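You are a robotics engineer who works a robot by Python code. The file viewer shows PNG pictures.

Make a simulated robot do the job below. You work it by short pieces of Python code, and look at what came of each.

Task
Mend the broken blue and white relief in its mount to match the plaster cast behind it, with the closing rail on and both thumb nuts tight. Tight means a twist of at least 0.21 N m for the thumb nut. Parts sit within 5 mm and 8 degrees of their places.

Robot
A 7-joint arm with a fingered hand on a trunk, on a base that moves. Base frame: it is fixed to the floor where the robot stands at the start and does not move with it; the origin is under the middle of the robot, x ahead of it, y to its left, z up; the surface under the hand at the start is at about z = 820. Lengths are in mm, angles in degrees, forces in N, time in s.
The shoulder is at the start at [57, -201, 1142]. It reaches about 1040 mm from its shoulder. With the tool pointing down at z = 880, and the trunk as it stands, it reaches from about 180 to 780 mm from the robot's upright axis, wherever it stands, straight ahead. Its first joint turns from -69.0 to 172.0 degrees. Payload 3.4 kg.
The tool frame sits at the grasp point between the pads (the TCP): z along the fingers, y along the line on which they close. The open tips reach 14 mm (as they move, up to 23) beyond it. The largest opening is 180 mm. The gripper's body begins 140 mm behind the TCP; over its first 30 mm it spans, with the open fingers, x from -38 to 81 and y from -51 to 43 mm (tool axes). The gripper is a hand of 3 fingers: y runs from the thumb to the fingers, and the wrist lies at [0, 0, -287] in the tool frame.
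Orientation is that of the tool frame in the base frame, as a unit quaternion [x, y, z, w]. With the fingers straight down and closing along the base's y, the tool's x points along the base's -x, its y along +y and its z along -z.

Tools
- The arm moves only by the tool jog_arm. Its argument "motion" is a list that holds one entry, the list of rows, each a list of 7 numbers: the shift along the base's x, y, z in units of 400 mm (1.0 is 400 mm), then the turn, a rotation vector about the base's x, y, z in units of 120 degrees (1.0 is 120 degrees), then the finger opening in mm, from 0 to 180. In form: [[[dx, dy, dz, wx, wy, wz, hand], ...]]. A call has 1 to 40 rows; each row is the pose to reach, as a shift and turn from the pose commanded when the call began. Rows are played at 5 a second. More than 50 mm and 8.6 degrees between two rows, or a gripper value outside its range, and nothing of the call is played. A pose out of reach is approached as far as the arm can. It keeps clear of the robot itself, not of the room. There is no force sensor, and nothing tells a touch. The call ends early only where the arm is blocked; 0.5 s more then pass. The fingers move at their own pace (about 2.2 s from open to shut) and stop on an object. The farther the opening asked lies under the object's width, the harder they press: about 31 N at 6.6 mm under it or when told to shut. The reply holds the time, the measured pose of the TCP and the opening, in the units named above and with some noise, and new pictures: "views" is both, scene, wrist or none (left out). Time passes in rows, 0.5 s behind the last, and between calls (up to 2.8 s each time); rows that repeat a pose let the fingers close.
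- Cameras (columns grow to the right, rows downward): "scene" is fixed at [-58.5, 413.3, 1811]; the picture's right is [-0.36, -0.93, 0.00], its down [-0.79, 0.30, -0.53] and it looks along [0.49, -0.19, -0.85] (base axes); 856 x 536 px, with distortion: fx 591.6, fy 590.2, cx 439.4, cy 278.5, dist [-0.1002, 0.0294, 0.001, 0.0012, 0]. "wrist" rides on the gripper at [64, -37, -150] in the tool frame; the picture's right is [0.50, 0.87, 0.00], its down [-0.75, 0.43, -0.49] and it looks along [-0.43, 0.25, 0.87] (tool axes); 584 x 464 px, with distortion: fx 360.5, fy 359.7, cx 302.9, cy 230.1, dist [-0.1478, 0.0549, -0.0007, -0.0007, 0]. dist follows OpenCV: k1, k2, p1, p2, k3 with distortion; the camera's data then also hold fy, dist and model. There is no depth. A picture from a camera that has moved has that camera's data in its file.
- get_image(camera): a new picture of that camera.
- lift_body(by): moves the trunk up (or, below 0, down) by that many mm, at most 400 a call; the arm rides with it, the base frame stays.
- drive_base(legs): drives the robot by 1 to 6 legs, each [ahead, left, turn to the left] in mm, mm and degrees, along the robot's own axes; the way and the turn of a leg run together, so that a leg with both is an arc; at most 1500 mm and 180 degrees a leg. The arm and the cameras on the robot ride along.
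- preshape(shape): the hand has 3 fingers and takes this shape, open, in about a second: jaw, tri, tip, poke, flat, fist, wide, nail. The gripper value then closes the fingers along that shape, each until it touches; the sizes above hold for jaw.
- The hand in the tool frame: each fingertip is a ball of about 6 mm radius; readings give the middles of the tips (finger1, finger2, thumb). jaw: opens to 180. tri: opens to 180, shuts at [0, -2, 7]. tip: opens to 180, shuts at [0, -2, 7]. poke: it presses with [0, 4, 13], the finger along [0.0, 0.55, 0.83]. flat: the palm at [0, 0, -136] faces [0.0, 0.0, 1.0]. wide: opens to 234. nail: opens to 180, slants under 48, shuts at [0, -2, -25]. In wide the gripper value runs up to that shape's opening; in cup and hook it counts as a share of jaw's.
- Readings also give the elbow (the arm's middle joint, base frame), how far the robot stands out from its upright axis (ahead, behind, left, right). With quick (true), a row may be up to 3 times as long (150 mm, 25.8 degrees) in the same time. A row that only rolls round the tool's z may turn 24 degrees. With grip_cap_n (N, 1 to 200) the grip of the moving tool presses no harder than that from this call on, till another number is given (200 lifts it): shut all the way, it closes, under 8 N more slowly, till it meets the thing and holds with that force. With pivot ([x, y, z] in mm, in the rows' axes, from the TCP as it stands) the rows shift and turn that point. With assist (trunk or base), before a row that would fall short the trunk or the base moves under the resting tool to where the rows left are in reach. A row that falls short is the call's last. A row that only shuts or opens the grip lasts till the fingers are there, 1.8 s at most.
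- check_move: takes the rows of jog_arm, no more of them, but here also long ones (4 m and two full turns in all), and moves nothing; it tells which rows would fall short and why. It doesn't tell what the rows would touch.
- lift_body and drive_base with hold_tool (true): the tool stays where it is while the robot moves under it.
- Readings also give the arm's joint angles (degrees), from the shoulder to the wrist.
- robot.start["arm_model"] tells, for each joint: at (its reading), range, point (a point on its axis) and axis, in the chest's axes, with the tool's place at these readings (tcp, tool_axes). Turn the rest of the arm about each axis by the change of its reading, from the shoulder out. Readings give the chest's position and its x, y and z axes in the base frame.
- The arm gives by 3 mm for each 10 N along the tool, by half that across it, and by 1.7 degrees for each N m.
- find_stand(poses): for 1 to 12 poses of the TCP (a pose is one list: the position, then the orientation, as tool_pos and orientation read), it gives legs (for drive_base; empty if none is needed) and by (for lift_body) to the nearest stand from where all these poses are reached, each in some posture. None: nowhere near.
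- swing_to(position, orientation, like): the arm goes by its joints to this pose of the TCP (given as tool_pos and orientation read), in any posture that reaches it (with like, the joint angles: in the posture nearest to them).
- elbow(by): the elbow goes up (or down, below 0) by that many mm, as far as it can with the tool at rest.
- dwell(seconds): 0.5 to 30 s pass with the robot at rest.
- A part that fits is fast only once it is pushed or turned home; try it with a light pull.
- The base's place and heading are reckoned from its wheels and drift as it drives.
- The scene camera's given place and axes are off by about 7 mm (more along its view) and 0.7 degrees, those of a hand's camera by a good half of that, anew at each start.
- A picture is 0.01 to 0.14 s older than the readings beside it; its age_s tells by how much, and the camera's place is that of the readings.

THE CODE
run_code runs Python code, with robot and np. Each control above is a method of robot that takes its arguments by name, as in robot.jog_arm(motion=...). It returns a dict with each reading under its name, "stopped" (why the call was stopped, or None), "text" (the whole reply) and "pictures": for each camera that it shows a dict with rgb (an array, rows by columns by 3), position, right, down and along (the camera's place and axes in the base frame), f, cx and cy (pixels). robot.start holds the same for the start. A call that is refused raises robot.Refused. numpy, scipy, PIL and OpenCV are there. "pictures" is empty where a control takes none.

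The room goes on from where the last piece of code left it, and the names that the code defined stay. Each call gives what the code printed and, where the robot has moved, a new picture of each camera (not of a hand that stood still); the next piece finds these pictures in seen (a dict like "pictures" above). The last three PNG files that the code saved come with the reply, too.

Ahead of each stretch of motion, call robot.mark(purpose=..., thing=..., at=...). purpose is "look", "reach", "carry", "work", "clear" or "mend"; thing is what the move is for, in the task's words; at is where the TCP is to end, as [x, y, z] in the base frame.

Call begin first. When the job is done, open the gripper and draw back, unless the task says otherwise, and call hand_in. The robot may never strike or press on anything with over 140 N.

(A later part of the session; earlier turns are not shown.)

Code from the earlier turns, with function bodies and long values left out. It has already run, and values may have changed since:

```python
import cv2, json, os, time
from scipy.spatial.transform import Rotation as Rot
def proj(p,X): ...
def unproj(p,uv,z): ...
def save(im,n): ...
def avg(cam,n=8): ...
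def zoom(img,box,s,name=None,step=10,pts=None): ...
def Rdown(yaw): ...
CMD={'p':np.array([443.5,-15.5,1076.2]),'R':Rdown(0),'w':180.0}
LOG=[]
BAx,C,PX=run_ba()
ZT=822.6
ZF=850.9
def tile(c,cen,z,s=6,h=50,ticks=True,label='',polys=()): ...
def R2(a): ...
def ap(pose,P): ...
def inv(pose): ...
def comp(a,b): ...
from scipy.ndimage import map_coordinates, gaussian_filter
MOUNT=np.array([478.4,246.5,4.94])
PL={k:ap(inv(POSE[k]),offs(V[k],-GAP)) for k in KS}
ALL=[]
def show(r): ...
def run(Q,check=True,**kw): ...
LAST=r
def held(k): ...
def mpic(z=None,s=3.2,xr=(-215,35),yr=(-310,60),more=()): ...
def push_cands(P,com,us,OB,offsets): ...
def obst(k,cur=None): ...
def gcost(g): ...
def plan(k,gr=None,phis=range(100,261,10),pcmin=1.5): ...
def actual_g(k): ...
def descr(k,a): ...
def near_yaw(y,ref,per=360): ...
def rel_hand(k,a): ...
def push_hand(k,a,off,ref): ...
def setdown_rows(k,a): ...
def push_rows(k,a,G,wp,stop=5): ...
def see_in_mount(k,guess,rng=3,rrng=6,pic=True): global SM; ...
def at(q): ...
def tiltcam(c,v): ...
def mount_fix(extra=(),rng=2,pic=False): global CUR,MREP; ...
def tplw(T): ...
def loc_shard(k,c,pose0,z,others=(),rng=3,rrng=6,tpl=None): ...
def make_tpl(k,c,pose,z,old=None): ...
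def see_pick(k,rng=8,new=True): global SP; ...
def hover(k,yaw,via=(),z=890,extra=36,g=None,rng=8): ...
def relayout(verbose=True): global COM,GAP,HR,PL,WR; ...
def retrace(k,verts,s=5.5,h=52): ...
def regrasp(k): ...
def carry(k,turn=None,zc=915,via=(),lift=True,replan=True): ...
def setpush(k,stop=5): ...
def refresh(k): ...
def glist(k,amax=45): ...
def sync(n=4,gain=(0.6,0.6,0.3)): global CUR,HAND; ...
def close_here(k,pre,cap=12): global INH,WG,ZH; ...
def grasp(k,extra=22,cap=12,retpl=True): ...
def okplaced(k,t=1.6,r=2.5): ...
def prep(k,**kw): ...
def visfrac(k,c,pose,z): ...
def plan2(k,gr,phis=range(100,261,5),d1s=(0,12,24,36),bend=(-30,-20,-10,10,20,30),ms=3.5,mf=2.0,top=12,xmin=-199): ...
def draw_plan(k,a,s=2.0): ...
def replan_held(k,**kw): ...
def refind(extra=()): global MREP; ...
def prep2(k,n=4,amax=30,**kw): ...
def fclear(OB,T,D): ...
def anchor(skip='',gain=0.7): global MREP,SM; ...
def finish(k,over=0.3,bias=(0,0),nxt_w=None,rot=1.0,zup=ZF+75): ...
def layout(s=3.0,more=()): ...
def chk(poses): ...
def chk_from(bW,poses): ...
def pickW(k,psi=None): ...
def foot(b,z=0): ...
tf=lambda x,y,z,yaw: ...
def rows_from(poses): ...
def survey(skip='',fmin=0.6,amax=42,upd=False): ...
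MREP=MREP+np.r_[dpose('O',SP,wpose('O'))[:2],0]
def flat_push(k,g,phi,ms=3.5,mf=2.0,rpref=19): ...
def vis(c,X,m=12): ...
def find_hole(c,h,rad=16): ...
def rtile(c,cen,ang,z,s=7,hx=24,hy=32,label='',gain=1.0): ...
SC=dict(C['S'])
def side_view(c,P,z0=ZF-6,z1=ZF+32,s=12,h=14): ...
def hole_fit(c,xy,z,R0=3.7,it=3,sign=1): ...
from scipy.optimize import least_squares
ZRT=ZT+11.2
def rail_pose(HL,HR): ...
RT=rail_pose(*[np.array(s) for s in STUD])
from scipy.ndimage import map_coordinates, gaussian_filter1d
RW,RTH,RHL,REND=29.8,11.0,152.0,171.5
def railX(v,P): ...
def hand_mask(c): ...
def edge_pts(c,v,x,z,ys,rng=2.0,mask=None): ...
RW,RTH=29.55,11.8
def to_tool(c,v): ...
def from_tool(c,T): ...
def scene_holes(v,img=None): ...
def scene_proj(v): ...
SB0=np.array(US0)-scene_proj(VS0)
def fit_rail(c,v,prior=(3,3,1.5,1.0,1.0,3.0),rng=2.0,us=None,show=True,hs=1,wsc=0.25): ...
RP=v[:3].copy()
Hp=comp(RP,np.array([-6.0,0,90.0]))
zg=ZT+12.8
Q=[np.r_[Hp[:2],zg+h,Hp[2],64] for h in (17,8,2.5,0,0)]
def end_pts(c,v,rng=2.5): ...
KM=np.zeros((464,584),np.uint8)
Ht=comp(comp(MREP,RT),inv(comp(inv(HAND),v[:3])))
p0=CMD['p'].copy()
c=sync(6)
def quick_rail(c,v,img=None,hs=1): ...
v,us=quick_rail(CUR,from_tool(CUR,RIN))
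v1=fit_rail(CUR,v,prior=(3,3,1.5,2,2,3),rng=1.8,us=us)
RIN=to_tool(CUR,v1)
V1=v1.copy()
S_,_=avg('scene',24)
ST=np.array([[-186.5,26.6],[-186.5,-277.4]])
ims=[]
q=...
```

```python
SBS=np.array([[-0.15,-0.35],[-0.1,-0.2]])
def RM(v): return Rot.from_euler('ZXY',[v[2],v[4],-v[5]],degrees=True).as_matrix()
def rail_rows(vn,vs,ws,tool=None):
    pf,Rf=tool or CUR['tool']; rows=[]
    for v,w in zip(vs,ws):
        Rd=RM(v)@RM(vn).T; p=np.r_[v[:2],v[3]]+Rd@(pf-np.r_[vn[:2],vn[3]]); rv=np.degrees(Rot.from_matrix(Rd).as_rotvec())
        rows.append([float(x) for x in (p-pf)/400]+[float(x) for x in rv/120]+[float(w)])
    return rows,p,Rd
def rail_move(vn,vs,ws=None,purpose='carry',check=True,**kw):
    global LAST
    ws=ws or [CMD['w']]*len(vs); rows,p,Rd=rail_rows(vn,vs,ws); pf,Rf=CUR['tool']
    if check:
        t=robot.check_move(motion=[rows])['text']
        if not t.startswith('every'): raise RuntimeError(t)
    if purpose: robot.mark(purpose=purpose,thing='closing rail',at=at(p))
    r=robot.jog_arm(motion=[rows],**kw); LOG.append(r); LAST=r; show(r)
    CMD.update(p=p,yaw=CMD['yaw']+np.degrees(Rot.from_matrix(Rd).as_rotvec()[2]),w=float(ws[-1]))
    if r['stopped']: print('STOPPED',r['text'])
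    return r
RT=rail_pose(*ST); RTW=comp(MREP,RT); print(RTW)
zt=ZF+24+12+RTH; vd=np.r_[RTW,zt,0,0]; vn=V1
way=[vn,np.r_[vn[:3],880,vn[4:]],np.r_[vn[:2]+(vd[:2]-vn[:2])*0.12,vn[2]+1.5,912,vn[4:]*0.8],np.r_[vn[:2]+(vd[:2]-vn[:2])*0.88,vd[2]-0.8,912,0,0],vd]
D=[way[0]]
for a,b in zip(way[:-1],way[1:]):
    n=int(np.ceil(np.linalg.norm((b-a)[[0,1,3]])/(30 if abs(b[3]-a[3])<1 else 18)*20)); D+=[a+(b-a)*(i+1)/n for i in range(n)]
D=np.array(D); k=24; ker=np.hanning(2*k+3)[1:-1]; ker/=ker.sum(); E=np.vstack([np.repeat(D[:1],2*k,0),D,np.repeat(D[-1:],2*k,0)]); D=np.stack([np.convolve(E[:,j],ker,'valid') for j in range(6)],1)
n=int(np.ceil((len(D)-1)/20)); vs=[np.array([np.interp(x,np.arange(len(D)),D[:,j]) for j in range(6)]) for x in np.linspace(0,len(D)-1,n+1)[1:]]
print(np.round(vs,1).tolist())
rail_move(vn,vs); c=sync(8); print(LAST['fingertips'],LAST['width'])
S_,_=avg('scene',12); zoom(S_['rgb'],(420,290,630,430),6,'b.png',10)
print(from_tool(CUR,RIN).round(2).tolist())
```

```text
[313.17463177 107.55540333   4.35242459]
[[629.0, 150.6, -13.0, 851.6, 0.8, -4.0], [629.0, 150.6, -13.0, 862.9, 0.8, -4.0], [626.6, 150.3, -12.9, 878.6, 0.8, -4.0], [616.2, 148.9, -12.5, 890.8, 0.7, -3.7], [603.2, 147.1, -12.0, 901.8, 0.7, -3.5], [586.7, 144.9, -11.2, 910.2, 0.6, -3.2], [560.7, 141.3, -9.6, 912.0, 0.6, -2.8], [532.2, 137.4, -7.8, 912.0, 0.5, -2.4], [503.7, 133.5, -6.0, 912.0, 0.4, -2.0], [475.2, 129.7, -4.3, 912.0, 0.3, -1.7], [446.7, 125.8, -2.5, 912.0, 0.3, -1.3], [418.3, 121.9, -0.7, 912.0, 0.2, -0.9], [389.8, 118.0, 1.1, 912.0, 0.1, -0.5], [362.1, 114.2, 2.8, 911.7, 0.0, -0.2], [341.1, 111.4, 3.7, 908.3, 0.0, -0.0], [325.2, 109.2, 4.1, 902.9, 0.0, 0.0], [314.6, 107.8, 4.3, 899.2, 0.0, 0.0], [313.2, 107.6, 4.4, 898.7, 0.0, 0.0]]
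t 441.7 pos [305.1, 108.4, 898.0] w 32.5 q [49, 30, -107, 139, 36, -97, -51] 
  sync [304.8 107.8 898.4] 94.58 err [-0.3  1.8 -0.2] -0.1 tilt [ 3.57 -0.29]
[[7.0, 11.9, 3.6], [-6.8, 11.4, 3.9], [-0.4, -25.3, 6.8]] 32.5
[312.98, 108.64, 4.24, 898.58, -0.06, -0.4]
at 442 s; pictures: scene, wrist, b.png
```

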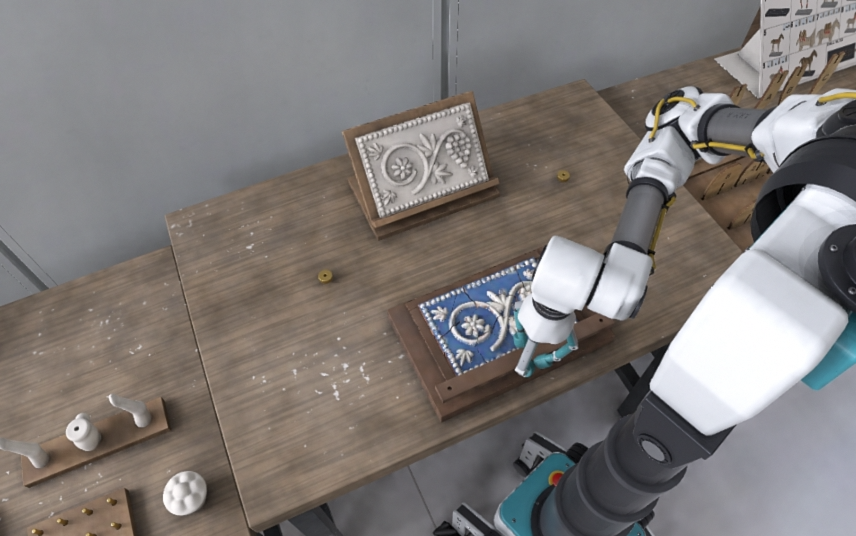

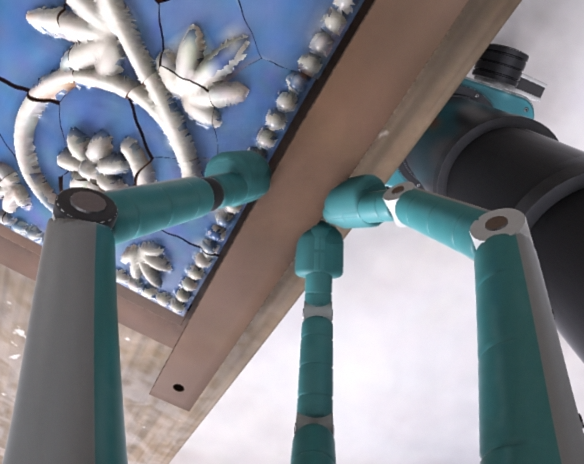

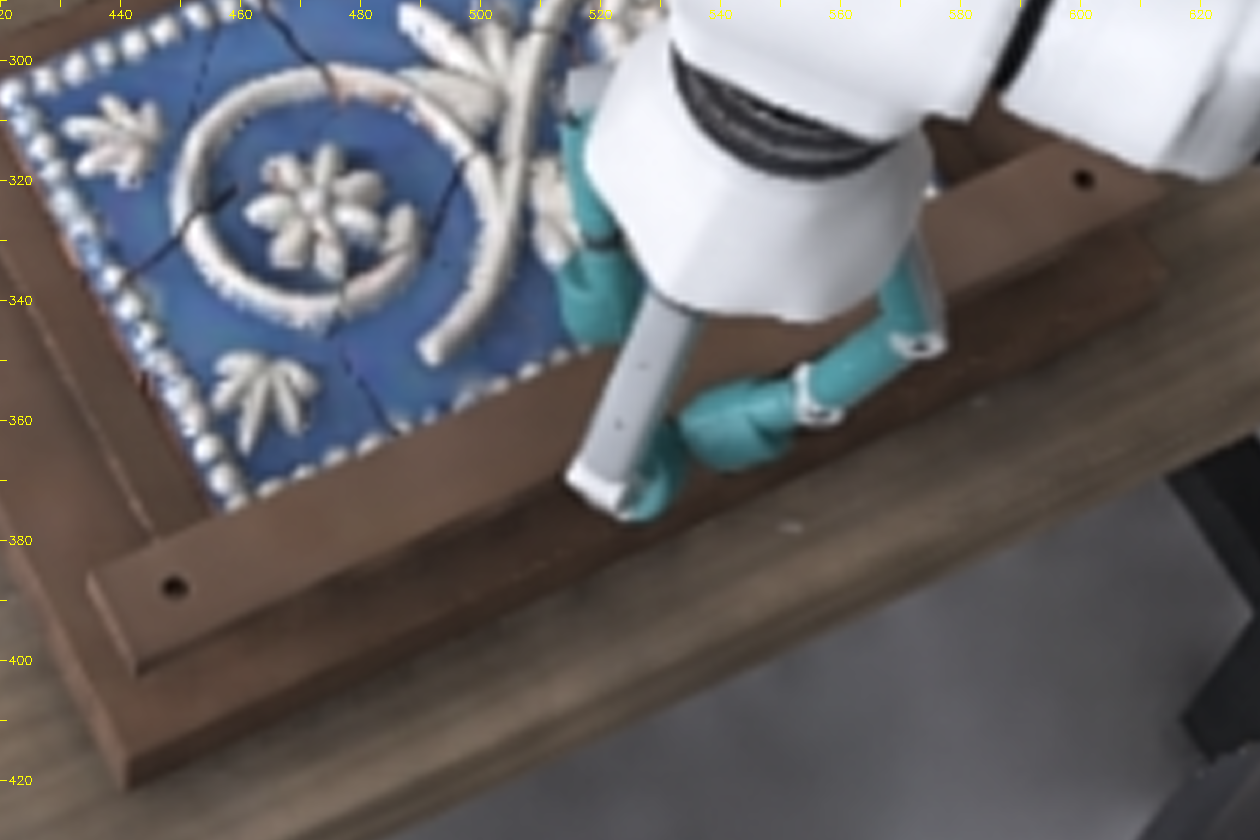

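```python
PL['rail']=np.array([[15,172],[-15,172],[-15,-172],[15,-172.]])
def scene_holes(v,img=None):
    c=dict(C['S']); c['rgb']=img if img is not None else avg('scene',10)[0]['rgb']; out=[]; g=c['rgb'].astype(float).sum(2)
    for u in scene_proj(v):
        i,j=int(round(u[1])),int(round(u[0])); w=g[i-3:i+4,j-3:j+4]; k=np.unravel_index(gaussian_filter(w,0.8).argmin(),w.shape); i+=k[0]-3; j+=k[1]-3
        Y,X_=np.mgrid[-3:4,-3:4]; ring=(np.hypot(X_,Y)>2.9)&(np.hypot(X_,Y)<3.7); w=g[i-3:i+4,j-3:j+4]; w=np.clip(np.median(w[ring])*0.93-w,0,None)*(np.hypot(X_,Y)<3.3); out.append(np.array([j+(w*X_).sum()/w.sum(),i+(w*Y).sum()/w.sum()]))
    return out,c
def rail_err(v):
    X=railX(v,[[0,RHL,-RTH],[0,-RHL,-RTH]]); return np.c_[ap(inv(MREP),X[:,:2])-ST,X[:,2]-ZF]
def scene_err(v,us):
    X=railX(v,[[0,RHL,0],[0,-RHL,0]]); B=railX(v,[[0,RHL,-RTH],[0,-RHL,-RTH]]); out=[]
    for u,b,x,bb,s_ in zip(us,SBS,X,B,ST): out.append(ap(inv(MOUNT),unproj(C['S'],u-b,x[2])[:2])+R2(-MREP[2])@(bb-x)[:2]-s_)
    return np.array(out)
def measure_rail(img=None,pr=(2,2,1.5,1,1,1.5),v=None):
    global MREP
    v=from_tool(CUR,RIN) if v is None else v; ex=[('rail',v[:3],v[3]-RTH-6)]
    mount_fix(ex); anchor('',0.7)
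    v=fit_rail(CUR,v,prior=pr,rng=2.2); E=end_pts(CUR,v,3); print('   end edge',np.polyfit(E[:,0],E[:,1],1).round(3))
    us,_=scene_holes(v,img); print('   wrist err',rail_err(v).round(2).tolist()); print('   scene err',scene_err(v,us).round(2).tolist(),np.round(us,2).tolist()); return v,us
v2,us=measure_rail(S_['rgb']); survey(); save(mpic(ZF,3.4,(-225,-100),(-290,70)),'b.png')
```

```text
mount [489.61 246.55   4.46] shift at hand [ 0.24 -0.54  0.1 ] tilt,dz [0.   0.02 0.06] n 54
   anchor [0.05 0.48] ['N', 'J', 'R', 'B', 'D', 'K']
  rail [312.86, 105.44, 4.3, 900.1, 0.88, -1.25] moved [-0.12 -3.19  0.06  1.52  0.95 -0.85] sd [0.13 1.16 0.04 0.62 0.25 1.68] n [56, 52] rms 0.85 hole r 3.57
   end edge [ 0.025 -0.244]
   wrist err [[-0.58, -1.87, 39.74], [-1.38, -1.83, 35.06]]
   scene err [[-1.89, 1.67], [-2.8, 3.57]] [[449.02, 387.89], [600.54, 319.95]]
   others (moved | vs target): {'N': ([-0.5, -0.6, -0.0], [-0.2, 0.3, 1.8]), 'J': ([-0.6, 0.4, -0.1], [-0.3, 0.5, -1.6]), 'R': ([0.2, -0.1, 1.3], [-0.1, 0.4, 1.1]), 'B': ([1.0, 0.6, -0.1], [-0.5, 1.4, 0.0]), 'D': ([0.1, 0.1, -0.0], [0.6, -0.1, -1.8]), 'K': ([-0.1, 0.4, -0.3], [0.4, 0.4, -0.0])}
at 442 s; pictures: a.png, b.png
```

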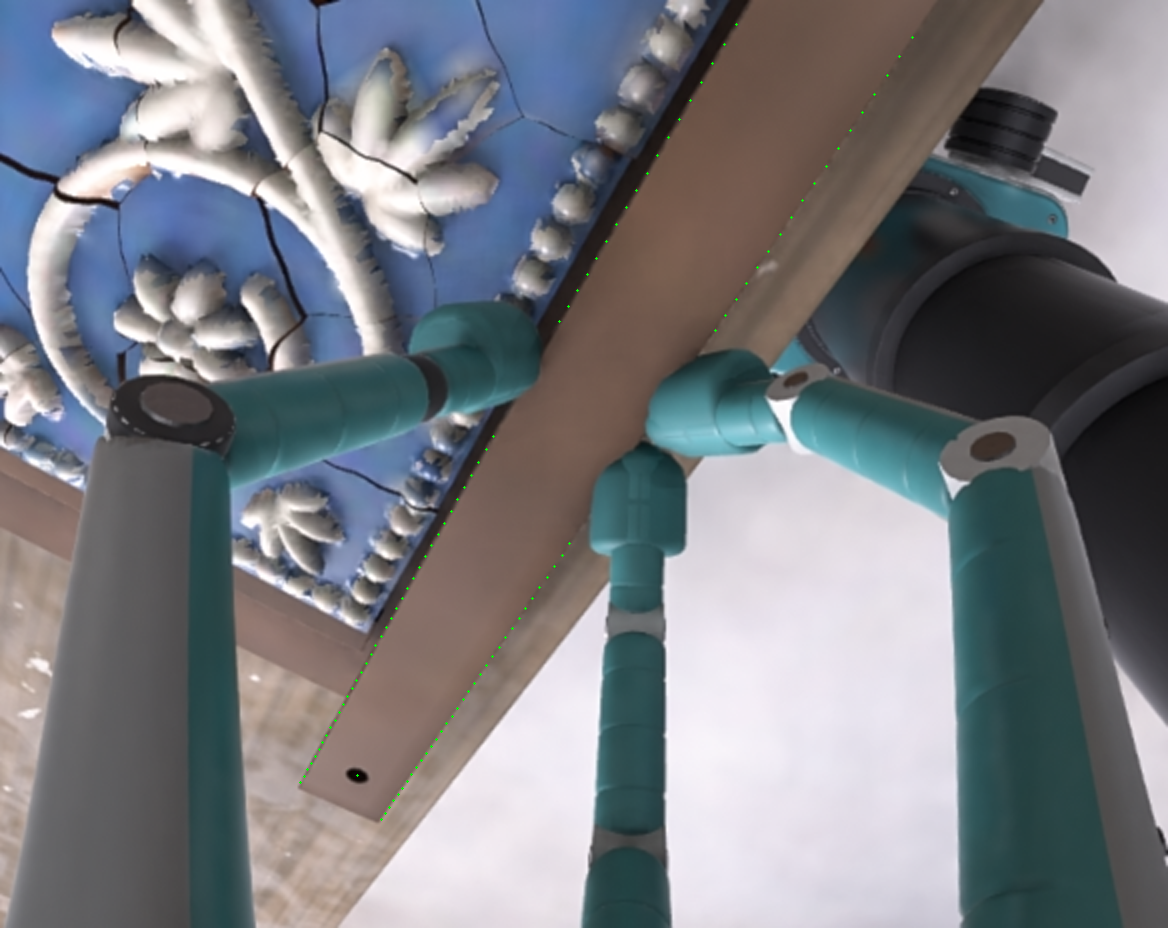

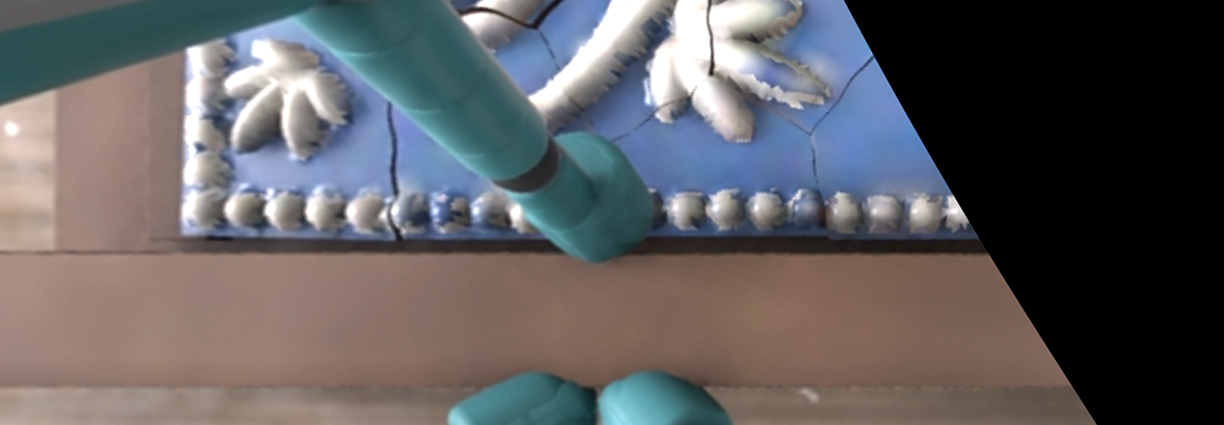

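```python
def joint(c,v,us,prior=(3,1.5,2,1.0,2,1.5),show=True):
    v0=np.array(v,float); v=v0.copy(); m=hand_mask(c)|(KM>0); ys=np.arange(-168,169,4); b=np.zeros(8)
    for it in range(3):
        Es=[(x,z,edge_pts(c,v,x,z,ys,2.2 if it==0 else 1.3,m)) for x,z in ((RW/2,0),(-RW/2,0))]; Ee=end_pts(c,v,3); eu=proj(c,railX(v,np.c_[Ee[:,0],REND+Ee[:,1],0*Ee[:,0]]))
        X=railX(v,[0,RHL,0]); h=hole_fit(c,find_hole(c,X,8) if it==0 else X[:2],X[2],3.6); hu=proj(c,np.r_[h,X[2]][None])[0]
        def lr(q,P,dP,U):
            a=proj(c,railX(q,P)); t=proj(c,railX(q,P+dP))-a; t/=np.linalg.norm(t,axis=1)[:,None]; d=U-a; return d[:,0]*t[:,1]-d[:,1]*t[:,0]
        def res(qq):
            q=qq[:6]; b=qq[6:]; r=[]   # b: edge biases (px) and slopes, end bias, wrist-to-mount shift x,y and turn
            qw=q.copy(); qw[:2]+=R2(MREP[2])@b[5:7]; qw[2]+=b[7]
            for i,(x,z,E) in enumerate(Es):
                r.append((lr(qw,np.c_[np.full(len(E),x),E[:,0],np.full(len(E),z)],[0,1,0],E[:,3:])-b[i]-b[2+i]*E[:,0]/130)/0.5*np.minimum(E[:,2]/20,1))
            r.append((lr(qw,np.c_[Ee[:,0],np.full(len(Ee),REND),0*Ee[:,0]],[1,0,0],eu)-b[4])/0.2)
            r.append((proj(c,railX(qw,[[0,RHL,0]]))[0]-hu)/0.15); r.append((qw-v0)/prior); r.append(b/[.35,.35,.25,.25,.5,.5,.7,.15])
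            for u,p_,bb in zip(us,scene_proj(q),SBS):
                if u is not None: r.append((p_+bb-u)/0.22)
            return np.concatenate(r)
        o=least_squares(res,np.r_[v,b],loss='soft_l1'); v=o.x[:6]; b=o.x[6:]
    cov=np.linalg.inv(o.jac.T@o.jac)[:6,:6]; J=np.stack([(rail_err(v+np.eye(6)[i]*1e-3)-rail_err(v)).ravel()/1e-3 for i in range(6)],1)
    print('  joint',v.round(2).tolist(),'moved',(v-v0).round(2),'b',b.round(2),'scene res',o.fun[-4:].round(1)); print('   err',rail_err(v).round(2).tolist(),'sd',np.sqrt(np.diag(J@cov@J.T)).round(2))
    return v
vj=joint(CUR,from_tool(CUR,RIN),us)
for k in range(2):
    us2,_=scene_holes(vj); print(np.round(us2,2).tolist())
vj=joint(CUR,from_tool(CUR,RIN),us2)
print(robot.get_image(camera='wrist')['text'][:400])
```

```text
joint [312.18, 108.77, 4.33, 897.69, 0.97, -0.42] moved [-0.8   0.13  0.08 -0.89  1.03 -0.02] b [-0.48  0.6  -0.09 -0.22 -0.02  0.11 -0.27 -0.  ] scene res [-0.7  0.2  1.1 -0.8]
   err [[-0.88, 1.52, 37.56], [-1.57, 1.56, 32.41]] sd [0.38 0.38 0.46 0.49 0.37 1.  ]
[[449.02, 387.9], [600.54, 319.93]]
[[449.02, 387.9], [600.53, 319.94]]
  joint [312.17, 108.78, 4.33, 897.7, 0.96, -0.45] moved [-0.81  0.15  0.09 -0.88  1.03 -0.05] b [-0.48  0.6  -0.09 -0.22 -0.01  0.11 -0.27 -0.01] scene res [-0.7  0.2  1.2 -0.8]
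   err [[-0.9, 1.53, 37.56], [-1.57, 1.58, 32.44]] sd [0.38 0.38 0.46 0.49 0.37 1.  ]
taken
at 442 s; pictures: none, as the robot has not moved
```

```python
RIN=to_tool(CUR,vj); RTW=comp(MREP,RT); vd=np.r_[RTW,ZF+28+RTH,0,0]
vs=[vj+(vd-vj)*f for f in (0.5,0.9,1,1)]
rail_move(vj,vs); c=sync(8); print(LAST['fingertips'],LAST['width'])
def look_rail(prior=(3,1.5,2,1.0,2,1.5),v=None):
    v=from_tool(CUR,RIN) if v is None else v; mount_fix([('rail',v[:3],v[3]-RTH-6)]); anchor('',0.7)
    S_,_=avg('scene',12); us,_=scene_holes(v,S_['rgb']); print('   scene',np.round(us,2).tolist(),'pred err',rail_err(v).round(2).tolist()); vj=joint(CUR,v,us,prior)
    save(np.hstack([zoom(S_['rgb'],(429,375,469,415),12,None,10),zoom(S_['rgb'],(580,303,620,343),12,None,10)]),'b.png'); return vj
vj=look_rail()
```

```text
t 442.7 pos [306.2, 105.8, 891.5] w 32.3 q [49, 30, -108, 138, 36, -98, -52] 
  sync [305.9 106.2 891.5] 94.95 err [-0.3 -0.4  0.5] 0.4 tilt [ 4.5  -1.09]
[[7.0, 11.9, 3.6], [-7.8, 12.1, 4.0], [-0.4, -25.3, 6.8]] 32.3
  mount [491.01 246.04   4.36] shift at hand [ 1.15 -0.66 -0.1 ] tilt,dz [0.01 0.01 0.04] n 50
   anchor [-1.09  0.45] ['N', 'J', 'E', 'R', 'B', 'D', 'K']
   scene [[449.47, 389.66], [599.67, 320.26]] pred err [[-0.86, 0.1, 28.4], [0.67, 0.1, 28.02]]
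  joint [313.43, 107.29, 4.46, 890.23, -0.17, 0.87] moved [ 0.17  0.01 -0.19 -0.68 -0.25  0.45] b [-0.72  0.43  0.09 -0.06 -0.15 -0.04 -0.25  0.05] scene res [-0.9  0.7  2.7 -1.5]
   err [[-0.1, 0.05, 27.07], [0.44, 0.05, 27.99]] sd [0.43 0.46 0.49 0.59 0.47 1.16]
at 443 s; pictures: scene, wrist, b.png
```

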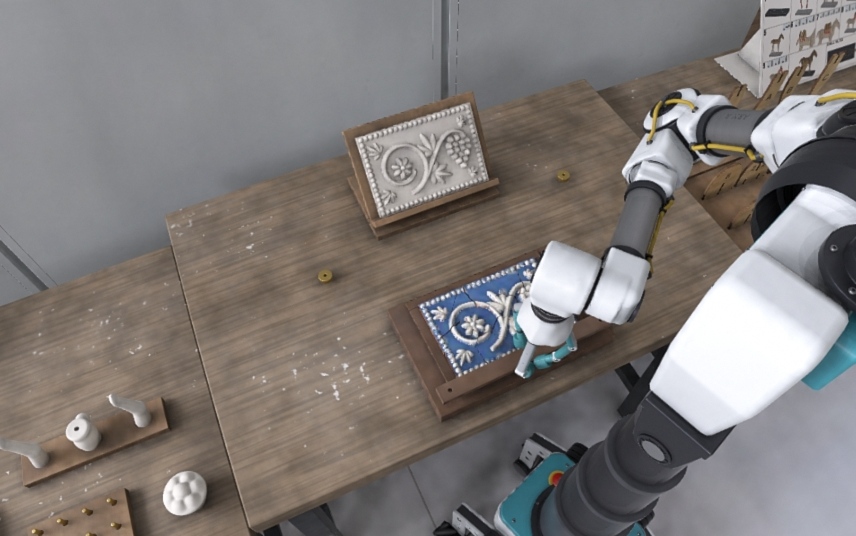

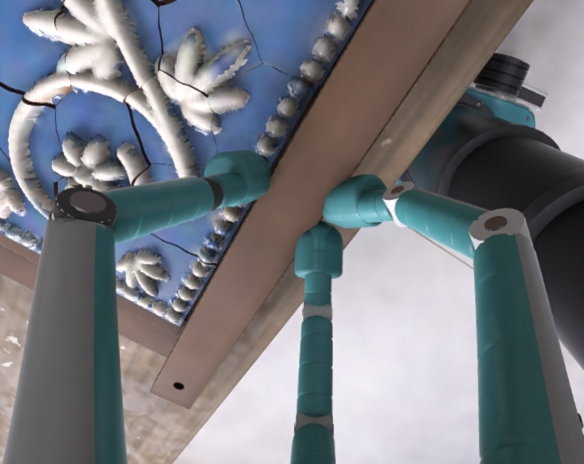

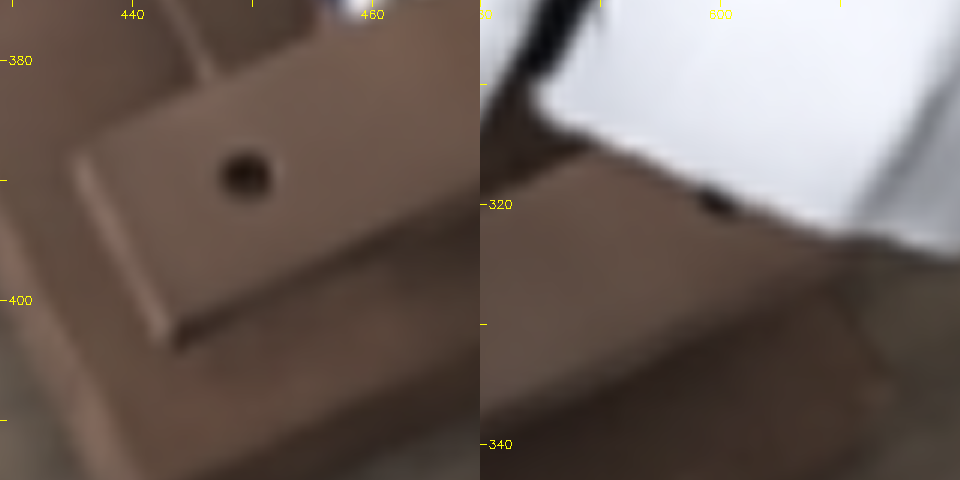

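```python
def scene_edge(img,v,x,z,y0,y1):
    c=dict(C['S']); TRW=comp(MOUNT,inv(MREP)); rr=np.arange(-5,5,0.05); ys=np.arange(y0,y1,1.0)
    X=railX(v,np.stack(np.broadcast_arrays(x+rr[None],ys[:,None],z),-1)); X[...,:2]=ap(TRW,X[...,:2]); uv=proj(c,X)
    s=map_coordinates(img.astype(float).sum(2),[uv[...,1],uv[...,0]],order=3).mean(0); d=np.abs(gaussian_filter1d(s,14,order=1,mode='nearest')); return round(rr[d.argmax()],2),round(d.max()*20,1)
S2_,_=avg('scene',12); vprev=np.array([312.17,108.78,4.33,897.7,0.96,-0.45]); M_prev=np.array([489.62,247.03,4.46]); vprev[:3]=comp(comp(MREP,inv(M_prev)),vprev[:3])
usn,_=scene_holes(vj,S2_['rgb']); vk=joint(CUR,from_tool(CUR,RIN),[usn[0],None],(3,1.5,2,1.0,0.4,1.5))
for nm,img,v in (('prev',S_['rgb'],vprev),('now',S2_['rgb'],vk)):
    print(nm,[scene_edge(img,v,-RW/2,0,a,b) for a,b in ((120,168),(50,110),(-120,-90),(-160,-125))],[scene_edge(img,v,RW/2,0,a,b) for a,b in ((20,120),(-125,-105))])
```

```text
joint [313.64, 106.9, 4.53, 891.68, -0.66, 0.86] moved [ 0.38 -0.38 -0.11  0.77 -0.73  0.44] b [-0.52  0.34 -0.07  0.01  0.03 -0.08 -0.07  0.02] scene res [-0.1  0.1  0.1  0.1]
   err [[-0.12, -0.47, 27.25], [0.81, -0.45, 30.72]] sd [0.36 0.34 0.44 0.69 0.34 1.41]
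prev [(np.float64(0.05), np.float64(26.0)), (np.float64(0.15), np.float64(27.4)), (np.float64(0.15), np.float64(23.2)), (np.float64(0.2), np.float64(19.4))] [(np.float64(-0.0), np.float64(48.7)), (np.float64(2.9), np.float64(16.1))]
now [(np.float64(0.35), np.float64(29.9)), (np.float64(0.45), np.float64(31.2)), (np.float64(0.45), np.float64(24.4)), (np.float64(-3.1), np.float64(14.7))] [(np.float64(0.4), np.float64(47.8)), (np.float64(0.85), np.float64(16.5))]
at 443 s; pictures: none, as the robot has not moved
```

```python
RIN=to_tool(CUR,vk); vd=vk.copy(); vd[:2]+=R2(MREP[2])@[-0.6,0.35]; vd[2]-=0.2; vd[5]=0.3
vs=[vd+[0,0,0,-h,0,0] for h in (0.8,2.2,4,6,7.6,8.5)]
rail_move(vk,vs); c=sync(8); print(LAST['fingertips'],LAST['width'])
v=from_tool(CUR,RIN); mount_fix([('rail',v[:3],v[3]-RTH-6)]); anchor('',0.7); S2_,_=avg('scene',12); us,_=scene_holes(v,S2_['rgb']); print(us,rail_err(v).round(2).tolist())
vk2=joint(CUR,v,[us[0],None],(3,1.5,2,1.5,2,2))
print([scene_edge(S2_['rgb'],vk2,-RW/2,0,a,b) for a,b in ((120,168),(50,110),(-120,-90))])
save(np.hstack([zoom(S2_['rgb'],(429,375,469,415),12,None,10),zoom(S2_['rgb'],(580,303,620,343),12,None,10),zoom(CUR['rgb'],(148,355,208,415),8,None,10)]),'b.png')
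```

```text
t 444.3 pos [305.0, 106.9, 882.8] w 32.4 q [48, 30, -108, 137, 36, -97, -52] 
  sync [305.2 106.3 883.2] 94.65 err [-0.  -0.5  0.5] -0.2 tilt [ 4.07 -1.47]
[[7.0, 11.9, 3.6], [-7.8, 12.1, 4.0], [-0.4, -26.1, 7.4]] 32.4
  mount [490.22 246.57   4.37] shift at hand [0.37 0.11 0.01] tilt,dz [-0.01  0.02 -0.05] n 46
   anchor [-0.24  0.64] ['J', 'R', 'B', 'K']
[array([449.57259673, 391.12850685]), array([598.93380912, 324.        ])] [[-0.1, -1.21, 18.03], [-0.92, -1.16, 23.24]]
  joint [313.37, 106.98, 4.26, 883.62, -0.64, 0.35] moved [ 0.37  0.07  0.05  0.28  0.34 -0.05] b [-0.22  0.21 -0.17  0.09  0.09 -0.25 -0.22  0.06] scene res [-0.3  0.4  0.3  0.2]
   err [[0.13, -1.09, 19.21], [-0.43, -1.07, 22.62]] sd [0.38 0.36 0.46 0.76 0.36 1.42]
[(np.float64(0.15), np.float64(29.8)), (np.float64(0.05), np.float64(30.4)), (np.float64(-0.4), np.float64(19.7))]
at 444 s; pictures: scene, wrist, b.png
```

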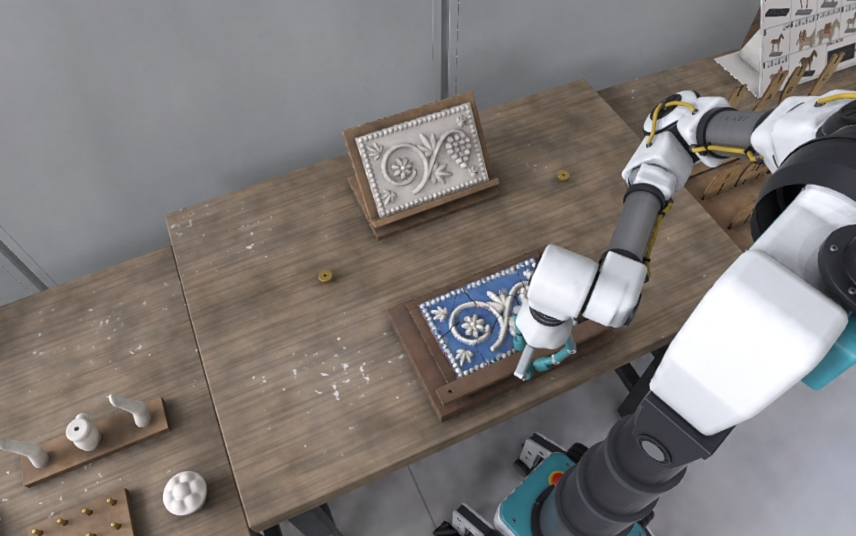

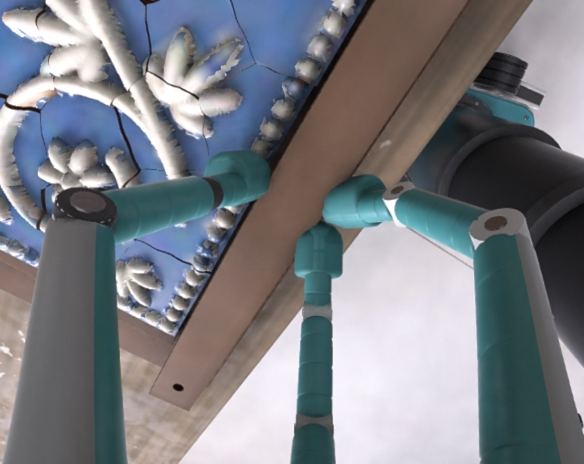

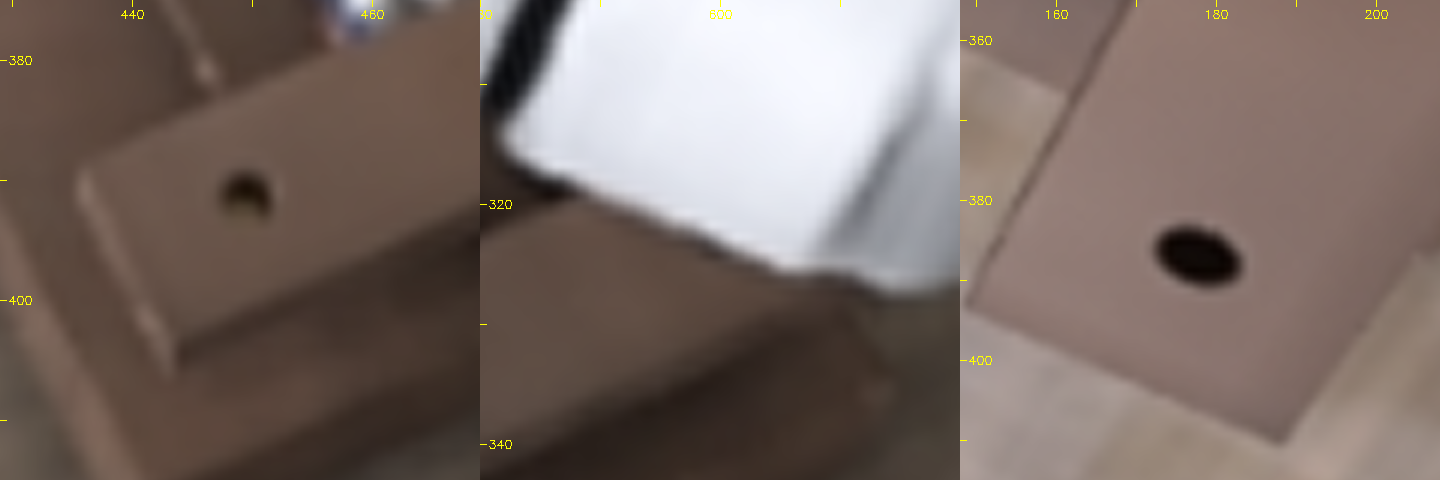

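```python
RIN=to_tool(CUR,vk2); X=railX(vk2,[0,RHL,0]); hu0=proj(CUR,np.r_[hole_fit(CUR,X[:2],X[2],3.6),X[2]][None])[0]
vd=vk2.copy(); vd[:2]+=R2(MREP[2])@[0.25,0.6]; vd[2]+=0.1
vs=[vd+np.array([0,0,0,-1.6,0.7,0])*f for f in (0.3,0.7,1)]
rail_move(vk2,vs); c=sync(8); print(LAST['fingertips'],LAST['width'])
v=from_tool(CUR,RIN); X=railX(v,[0,RHL,0]); hu=proj(CUR,np.r_[hole_fit(CUR,find_hole(CUR,X,10),X[2],3.6),X[2]][None])[0]; print('hole px',hu0,hu)
mount_fix([('rail',v[:3],v[3]-RTH-6)]); anchor('',0.7); S3_,_=avg('scene',12); us,_=scene_holes(v,S3_['rgb']); print(us,rail_err(v).round(2).tolist())
vk3=fit_rail(CUR,v,prior=(3,0.5,2,0.7,2,2),show=False); print(rail_err(vk3).round(2).tolist())
print([scene_edge(S3_['rgb'],vk3,-RW/2,0,a,b) for a,b in ((120,168),(50,110),(-120,-90),(-145,-120))])
save(np.hstack([zoom(S3_['rgb'],(429,375,469,415),12,None,10),zoom(S3_['rgb'],(580,303,620,343),12,None,10),zoom(CUR['rgb'],(148,355,208,415),8,None,10)]),'b.png')
```

```text
t 445.3 pos [305.6, 107.9, 880.5] w 32.4 q [48, 30, -108, 136, 35, -96, -52] 
  sync [305.3 107.  881.5] 94.67 err [-0.3  0.1 -0.4] -0.1 tilt [ 4.04 -0.99]
[[7.0, 11.9, 3.6], [-7.8, 12.1, 4.0], [-0.4, -26.1, 7.4]] 32.4
hole px [177.71219576 387.10433314] [177.26293023 386.96112876]
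  mount [490.22 245.58   4.3 ] shift at hand [ 0.12 -1.37 -0.07] tilt,dz [ 0.01 -0.01  0.09] n 46
   anchor [-0.24  1.03] ['J', 'R', 'B', 'K']
[array([448.5158465 , 390.94267218]), array([598.69708847, 324.53583427])] [[0.12, 0.07, 18.77], [0.2, 0.07, 19.61]]
  rail [313.28, 106.92, 4.23, 882.2, -0.04, -2.97] moved [-0.12 -0.76 -0.08  0.31  0.12 -3.32] sd [0.08 0.85 0.03 0.52 0.19 2.58] n [56, 51] rms 0.78 hole r 3.56
[[-0.52, -0.65, 19.42], [-0.87, -0.65, 19.62]]
[(np.float64(0.15), np.float64(28.2)), (np.float64(-0.05), np.float64(30.8)), (np.float64(-0.9), np.float64(22.1)), (np.float64(-1.2), np.float64(20.0))]
at 445 s; pictures: scene, wrist, b.png
```

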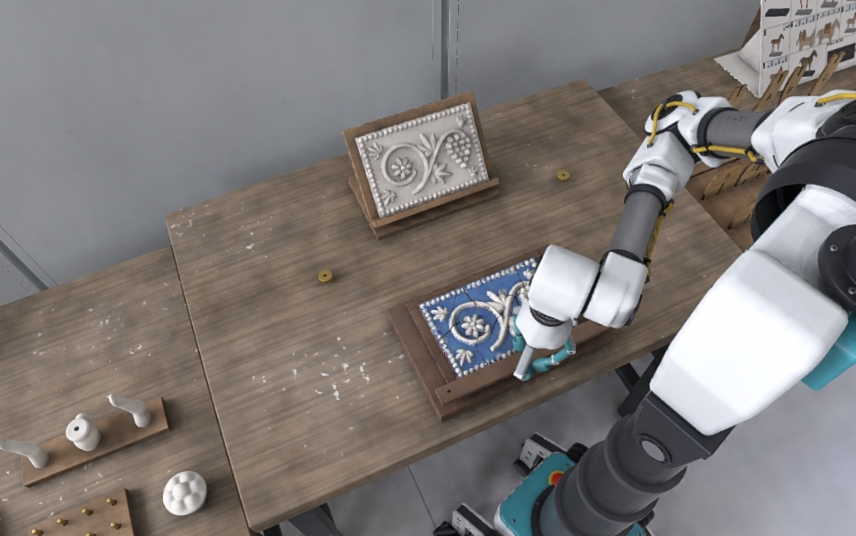

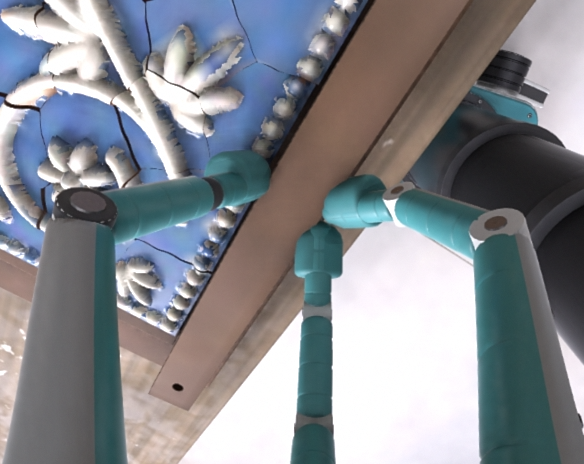

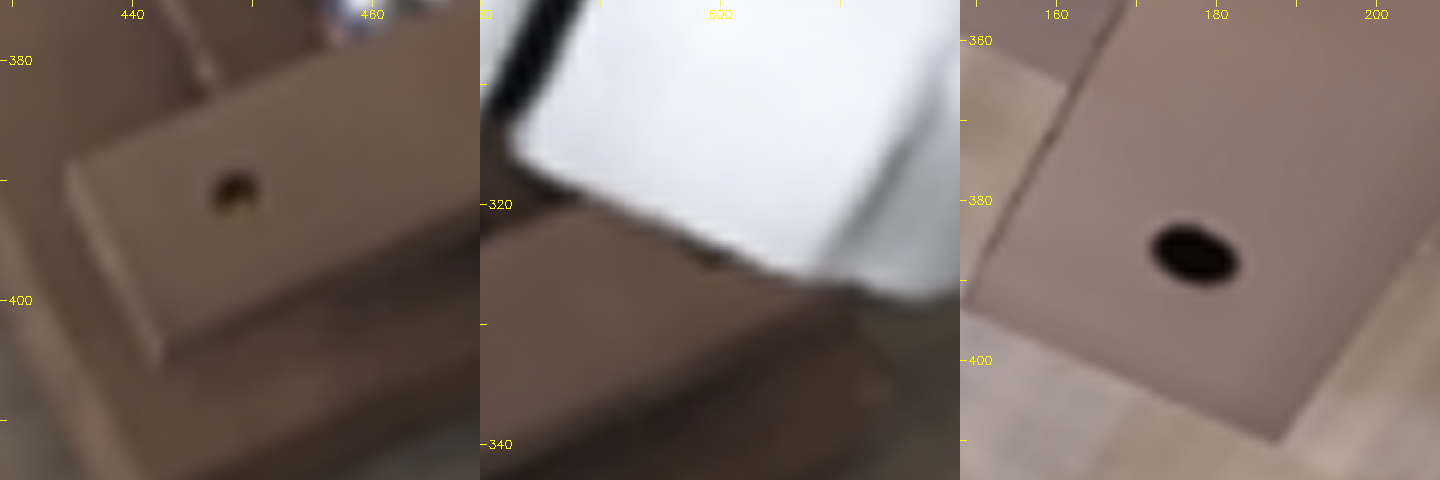

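```python
CMD['R']=CUR['tool'][1].copy(); CMD['p']=CUR['tool'][0].copy(); p0=CMD['p'].copy(); R0=CMD['R'].copy(); y0=CMD['yaw']
from scipy.spatial.transform import Slerp
sl=Slerp([0,1],Rot.from_matrix(np.array([R0,Rdown(y0)]))); up=np.array([0,0,1.])
poses=[(p0+up*0.6,R0,47),(p0+up*0.6,R0,47),(p0+up*5,R0,47),(p0+up*17,sl(0.4).as_matrix(),50),(p0+up*30,sl(0.85).as_matrix(),54),(p0+up*36,Rdown(y0),56)]
robot.mark(purpose='clear',thing='closing rail',at=at(poses[-1][0]))
r=robot.jog_arm(motion=[rows_from(poses)]); LAST=r; LOG.append(r); show(r); CMD.update(p=poses[-1][0],R=Rdown(y0),w=56.0); print(r['stopped'])
c=sync(6); S3_,_=avg('scene',12); zoom(S3_['rgb'],(420,290,630,430),6,'b.png',10)
save(mpic(ZF+11.5,3.4,(-225,-100),(-290,70)),'a.png')
```

```text
t 448.0 pos [305.6, 107.9, 917.8] w 55.2 q [51, 32, -103, 141, 43, -96, -53] 
None
  sync [305.9 107.3 917.6] 94.56 err [1.1 0.4 0.5] -0.2 tilt [-0.01  0.23]
at 448 s; pictures: scene, wrist, b.png, a.png
```

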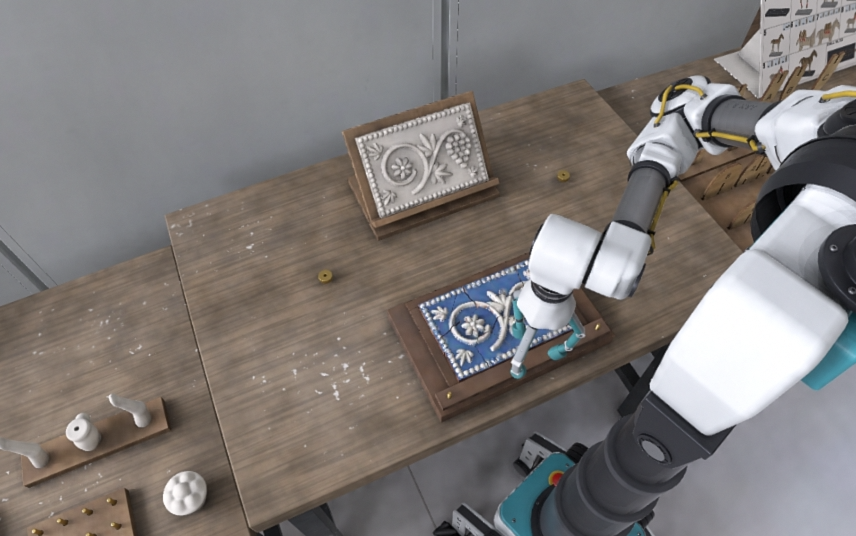

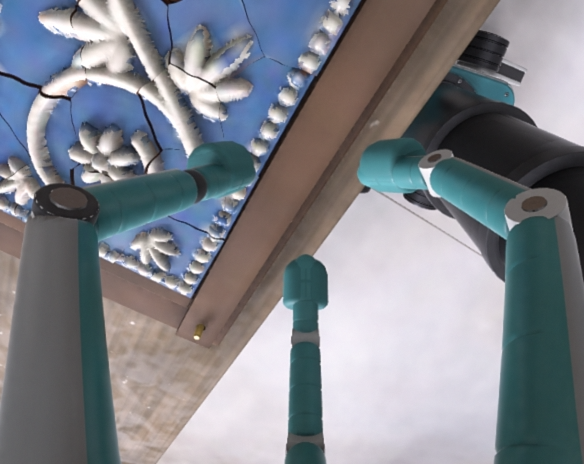

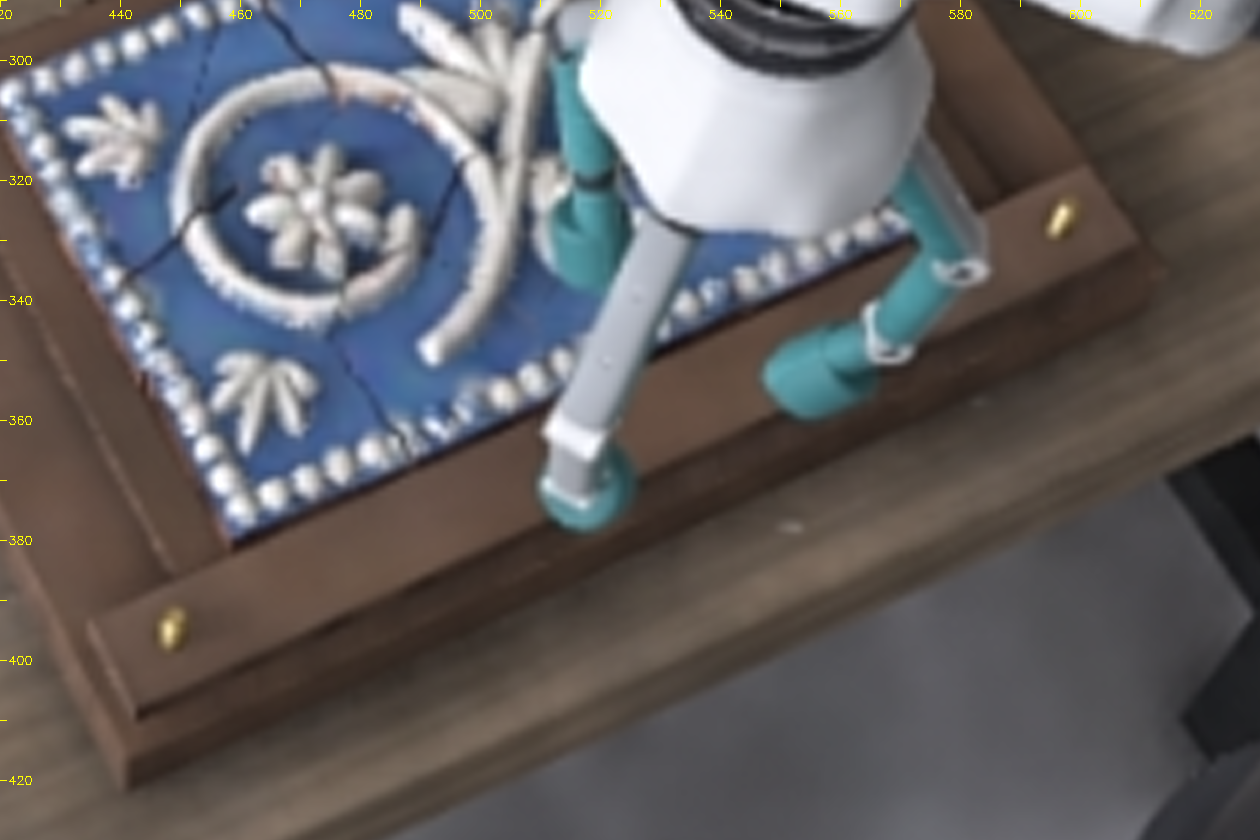

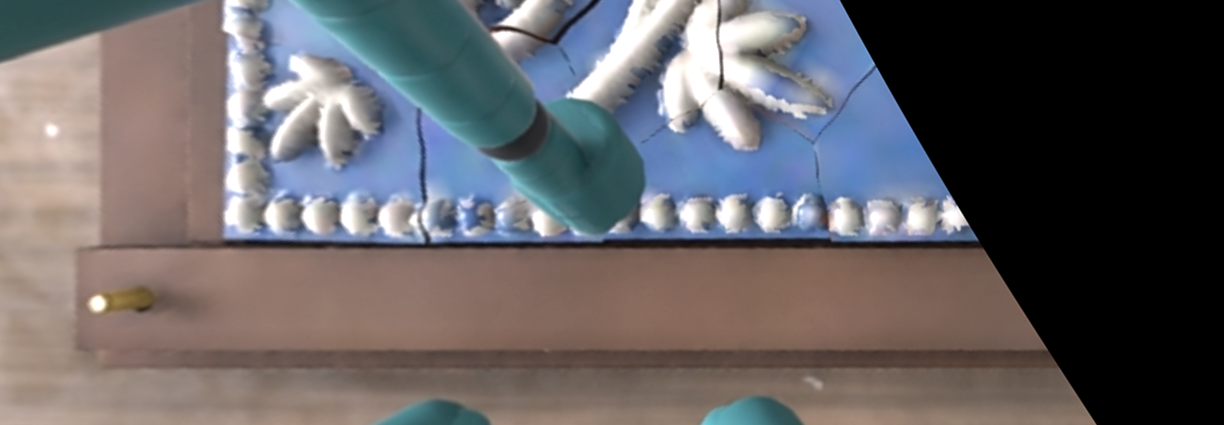

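```python
nL=np.array([623.2,390.1,840.3]); nR=np.array([697.2,-180.5,840.3]); TWR=comp(MREP,inv(MOUNT))
def find_nut(c,X,rad=25):
    t=tile(c,X[:2],X[2],s=4,h=rad+16,ticks=False).astype(float); yel=np.clip((t[...,1]-t[...,2])/(t[...,1]+t[...,2]+1),0,1)>0.16
    i,j=np.nonzero(yel); return X[:2]+np.array([rad+16-i.mean()/4,rad+16-j.mean()/4])
ims=[]
for X in (nL,nR):
    L=sorted([(round(np.linalg.norm(X-c['position'])),i) for i,c in enumerate(ALL) if vis(c,X+[8,0,0],25)]); print(L[:10])
    row=[]
    for _,i in L[:5]:
        c=ALL[i]; u=proj(c,np.r_[find_nut(c,X),X[2]-4][None])[0]; d=np.linalg.norm(X-c['position']); h=26*360/d; t=zoom(c['rgb'],(u[0]-h,u[1]-h,u[0]+h,u[1]+h),140/h,None,0); t=cv2.resize(t,(280,280)); cv2.putText(t,str(i),(5,20),0,0.7,(255,255,0),2); row.append(t)
    row+=[np.zeros((280,280,3),np.uint8)]*(5-len(row)); ims.append(np.hstack(row))
save(np.vstack(ims),'a.png')
```

```text
[(245, 79), (255, 0), (309, 18), (352, 107), (399, 9), (403, 34), (418, 27), (424, 5), (461, 42), (469, 68)]
code159:5: RuntimeWarning: Mean of empty slice.
  i,j=np.nonzero(yel); return X[:2]+np.array([rad+16-i.mean()/4,rad+16-j.mean()/4])
numpy/_core/_methods.py:144: RuntimeWarning: invalid value encountered in scalar divide
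  ret = ret.dtype.type(ret / rcount)
Traceback (most recent call last):
  File "code159", line 11, in <module>
    c=ALL[i]; u=proj(c,np.r_[find_nut(c,X),X[2]-4][None])[0]; d=np.linalg.norm(X-c['position']); h=26*360/d; t=zoom(c['rgb'],(u[0]-h,u[1]-h,u[0]+h,u[1]+h),140/h,None,0); t=cv2.resize(t,(280,280)); cv2.putText(t,str(i),(5,20),0,0.7,(255,255,0),2); row.append(t)
                                                                                                               ~~~~^^^^^^^^^^^^^^^^^^^^^^^^^^^^^^^^^^^^^^^^^^^^^^^^^^^^^
  File "code3", line 5, in zoom
    c=cv2.warpAffine(img,M,(int((x1-x0)*s),int((y1-y0)*s)),flags=cv2.INTER_CUBIC)
                            ~~~^^^^^^^^^^^
ValueError: cannot convert float NaN to integer
at 448 s; pictures: none, as the robot has not moved
```

```python
def find_nut(c,X,rad=25):
    t=tile(c,X[:2],X[2],s=4,h=rad+16,ticks=False).astype(float); yel=np.clip((t[...,1]-t[...,2])/(t[...,1]+t[...,2]+1),0,1)>0.16
    i,j=np.nonzero(yel); find_nut.area=len(i)/16
    return X[:2]+np.array([rad+16-i.mean()/4,rad+16-j.mean()/4]) if len(i) else X[:2]
ims=[]
for X in (nL,nR):
    L=sorted([(round(np.linalg.norm(X-c['position'])),i) for i,c in enumerate(ALL) if vis(c,X+[8,0,0],8)]); print(L[:12])
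    row=[]
    for _,i in L:
        c=ALL[i]; p=find_nut(c,X)
        if find_nut.area<300 or len(row)==5: continue
        u=proj(c,np.r_[p,X[2]][None])[0]; d=np.linalg.norm(X-c['position']); h=26*360/d; t=zoom(c['rgb'],(u[0]-h,u[1]-h,u[0]+h,u[1]+h),140/h,None,0); t=cv2.resize(t,(280,280)); cv2.putText(t,str(i),(5,20),0,0.7,(255,255,0),2); row.append(t)
    row+=[np.zeros((280,280,3),np.uint8)]*(5-len(row)); ims.append(np.hstack(row))
save(np.vstack(ims),'a.png')
```

```text
[(245, 79), (255, 0), (292, 15), (309, 18), (348, 109), (352, 107), (399, 9), (403, 34), (404, 36), (418, 27), (424, 5), (424, 48)]
[(244, 39), (257, 96), (276, 38), (358, 22), (448, 101)]
at 448 s; pictures: a.png
```

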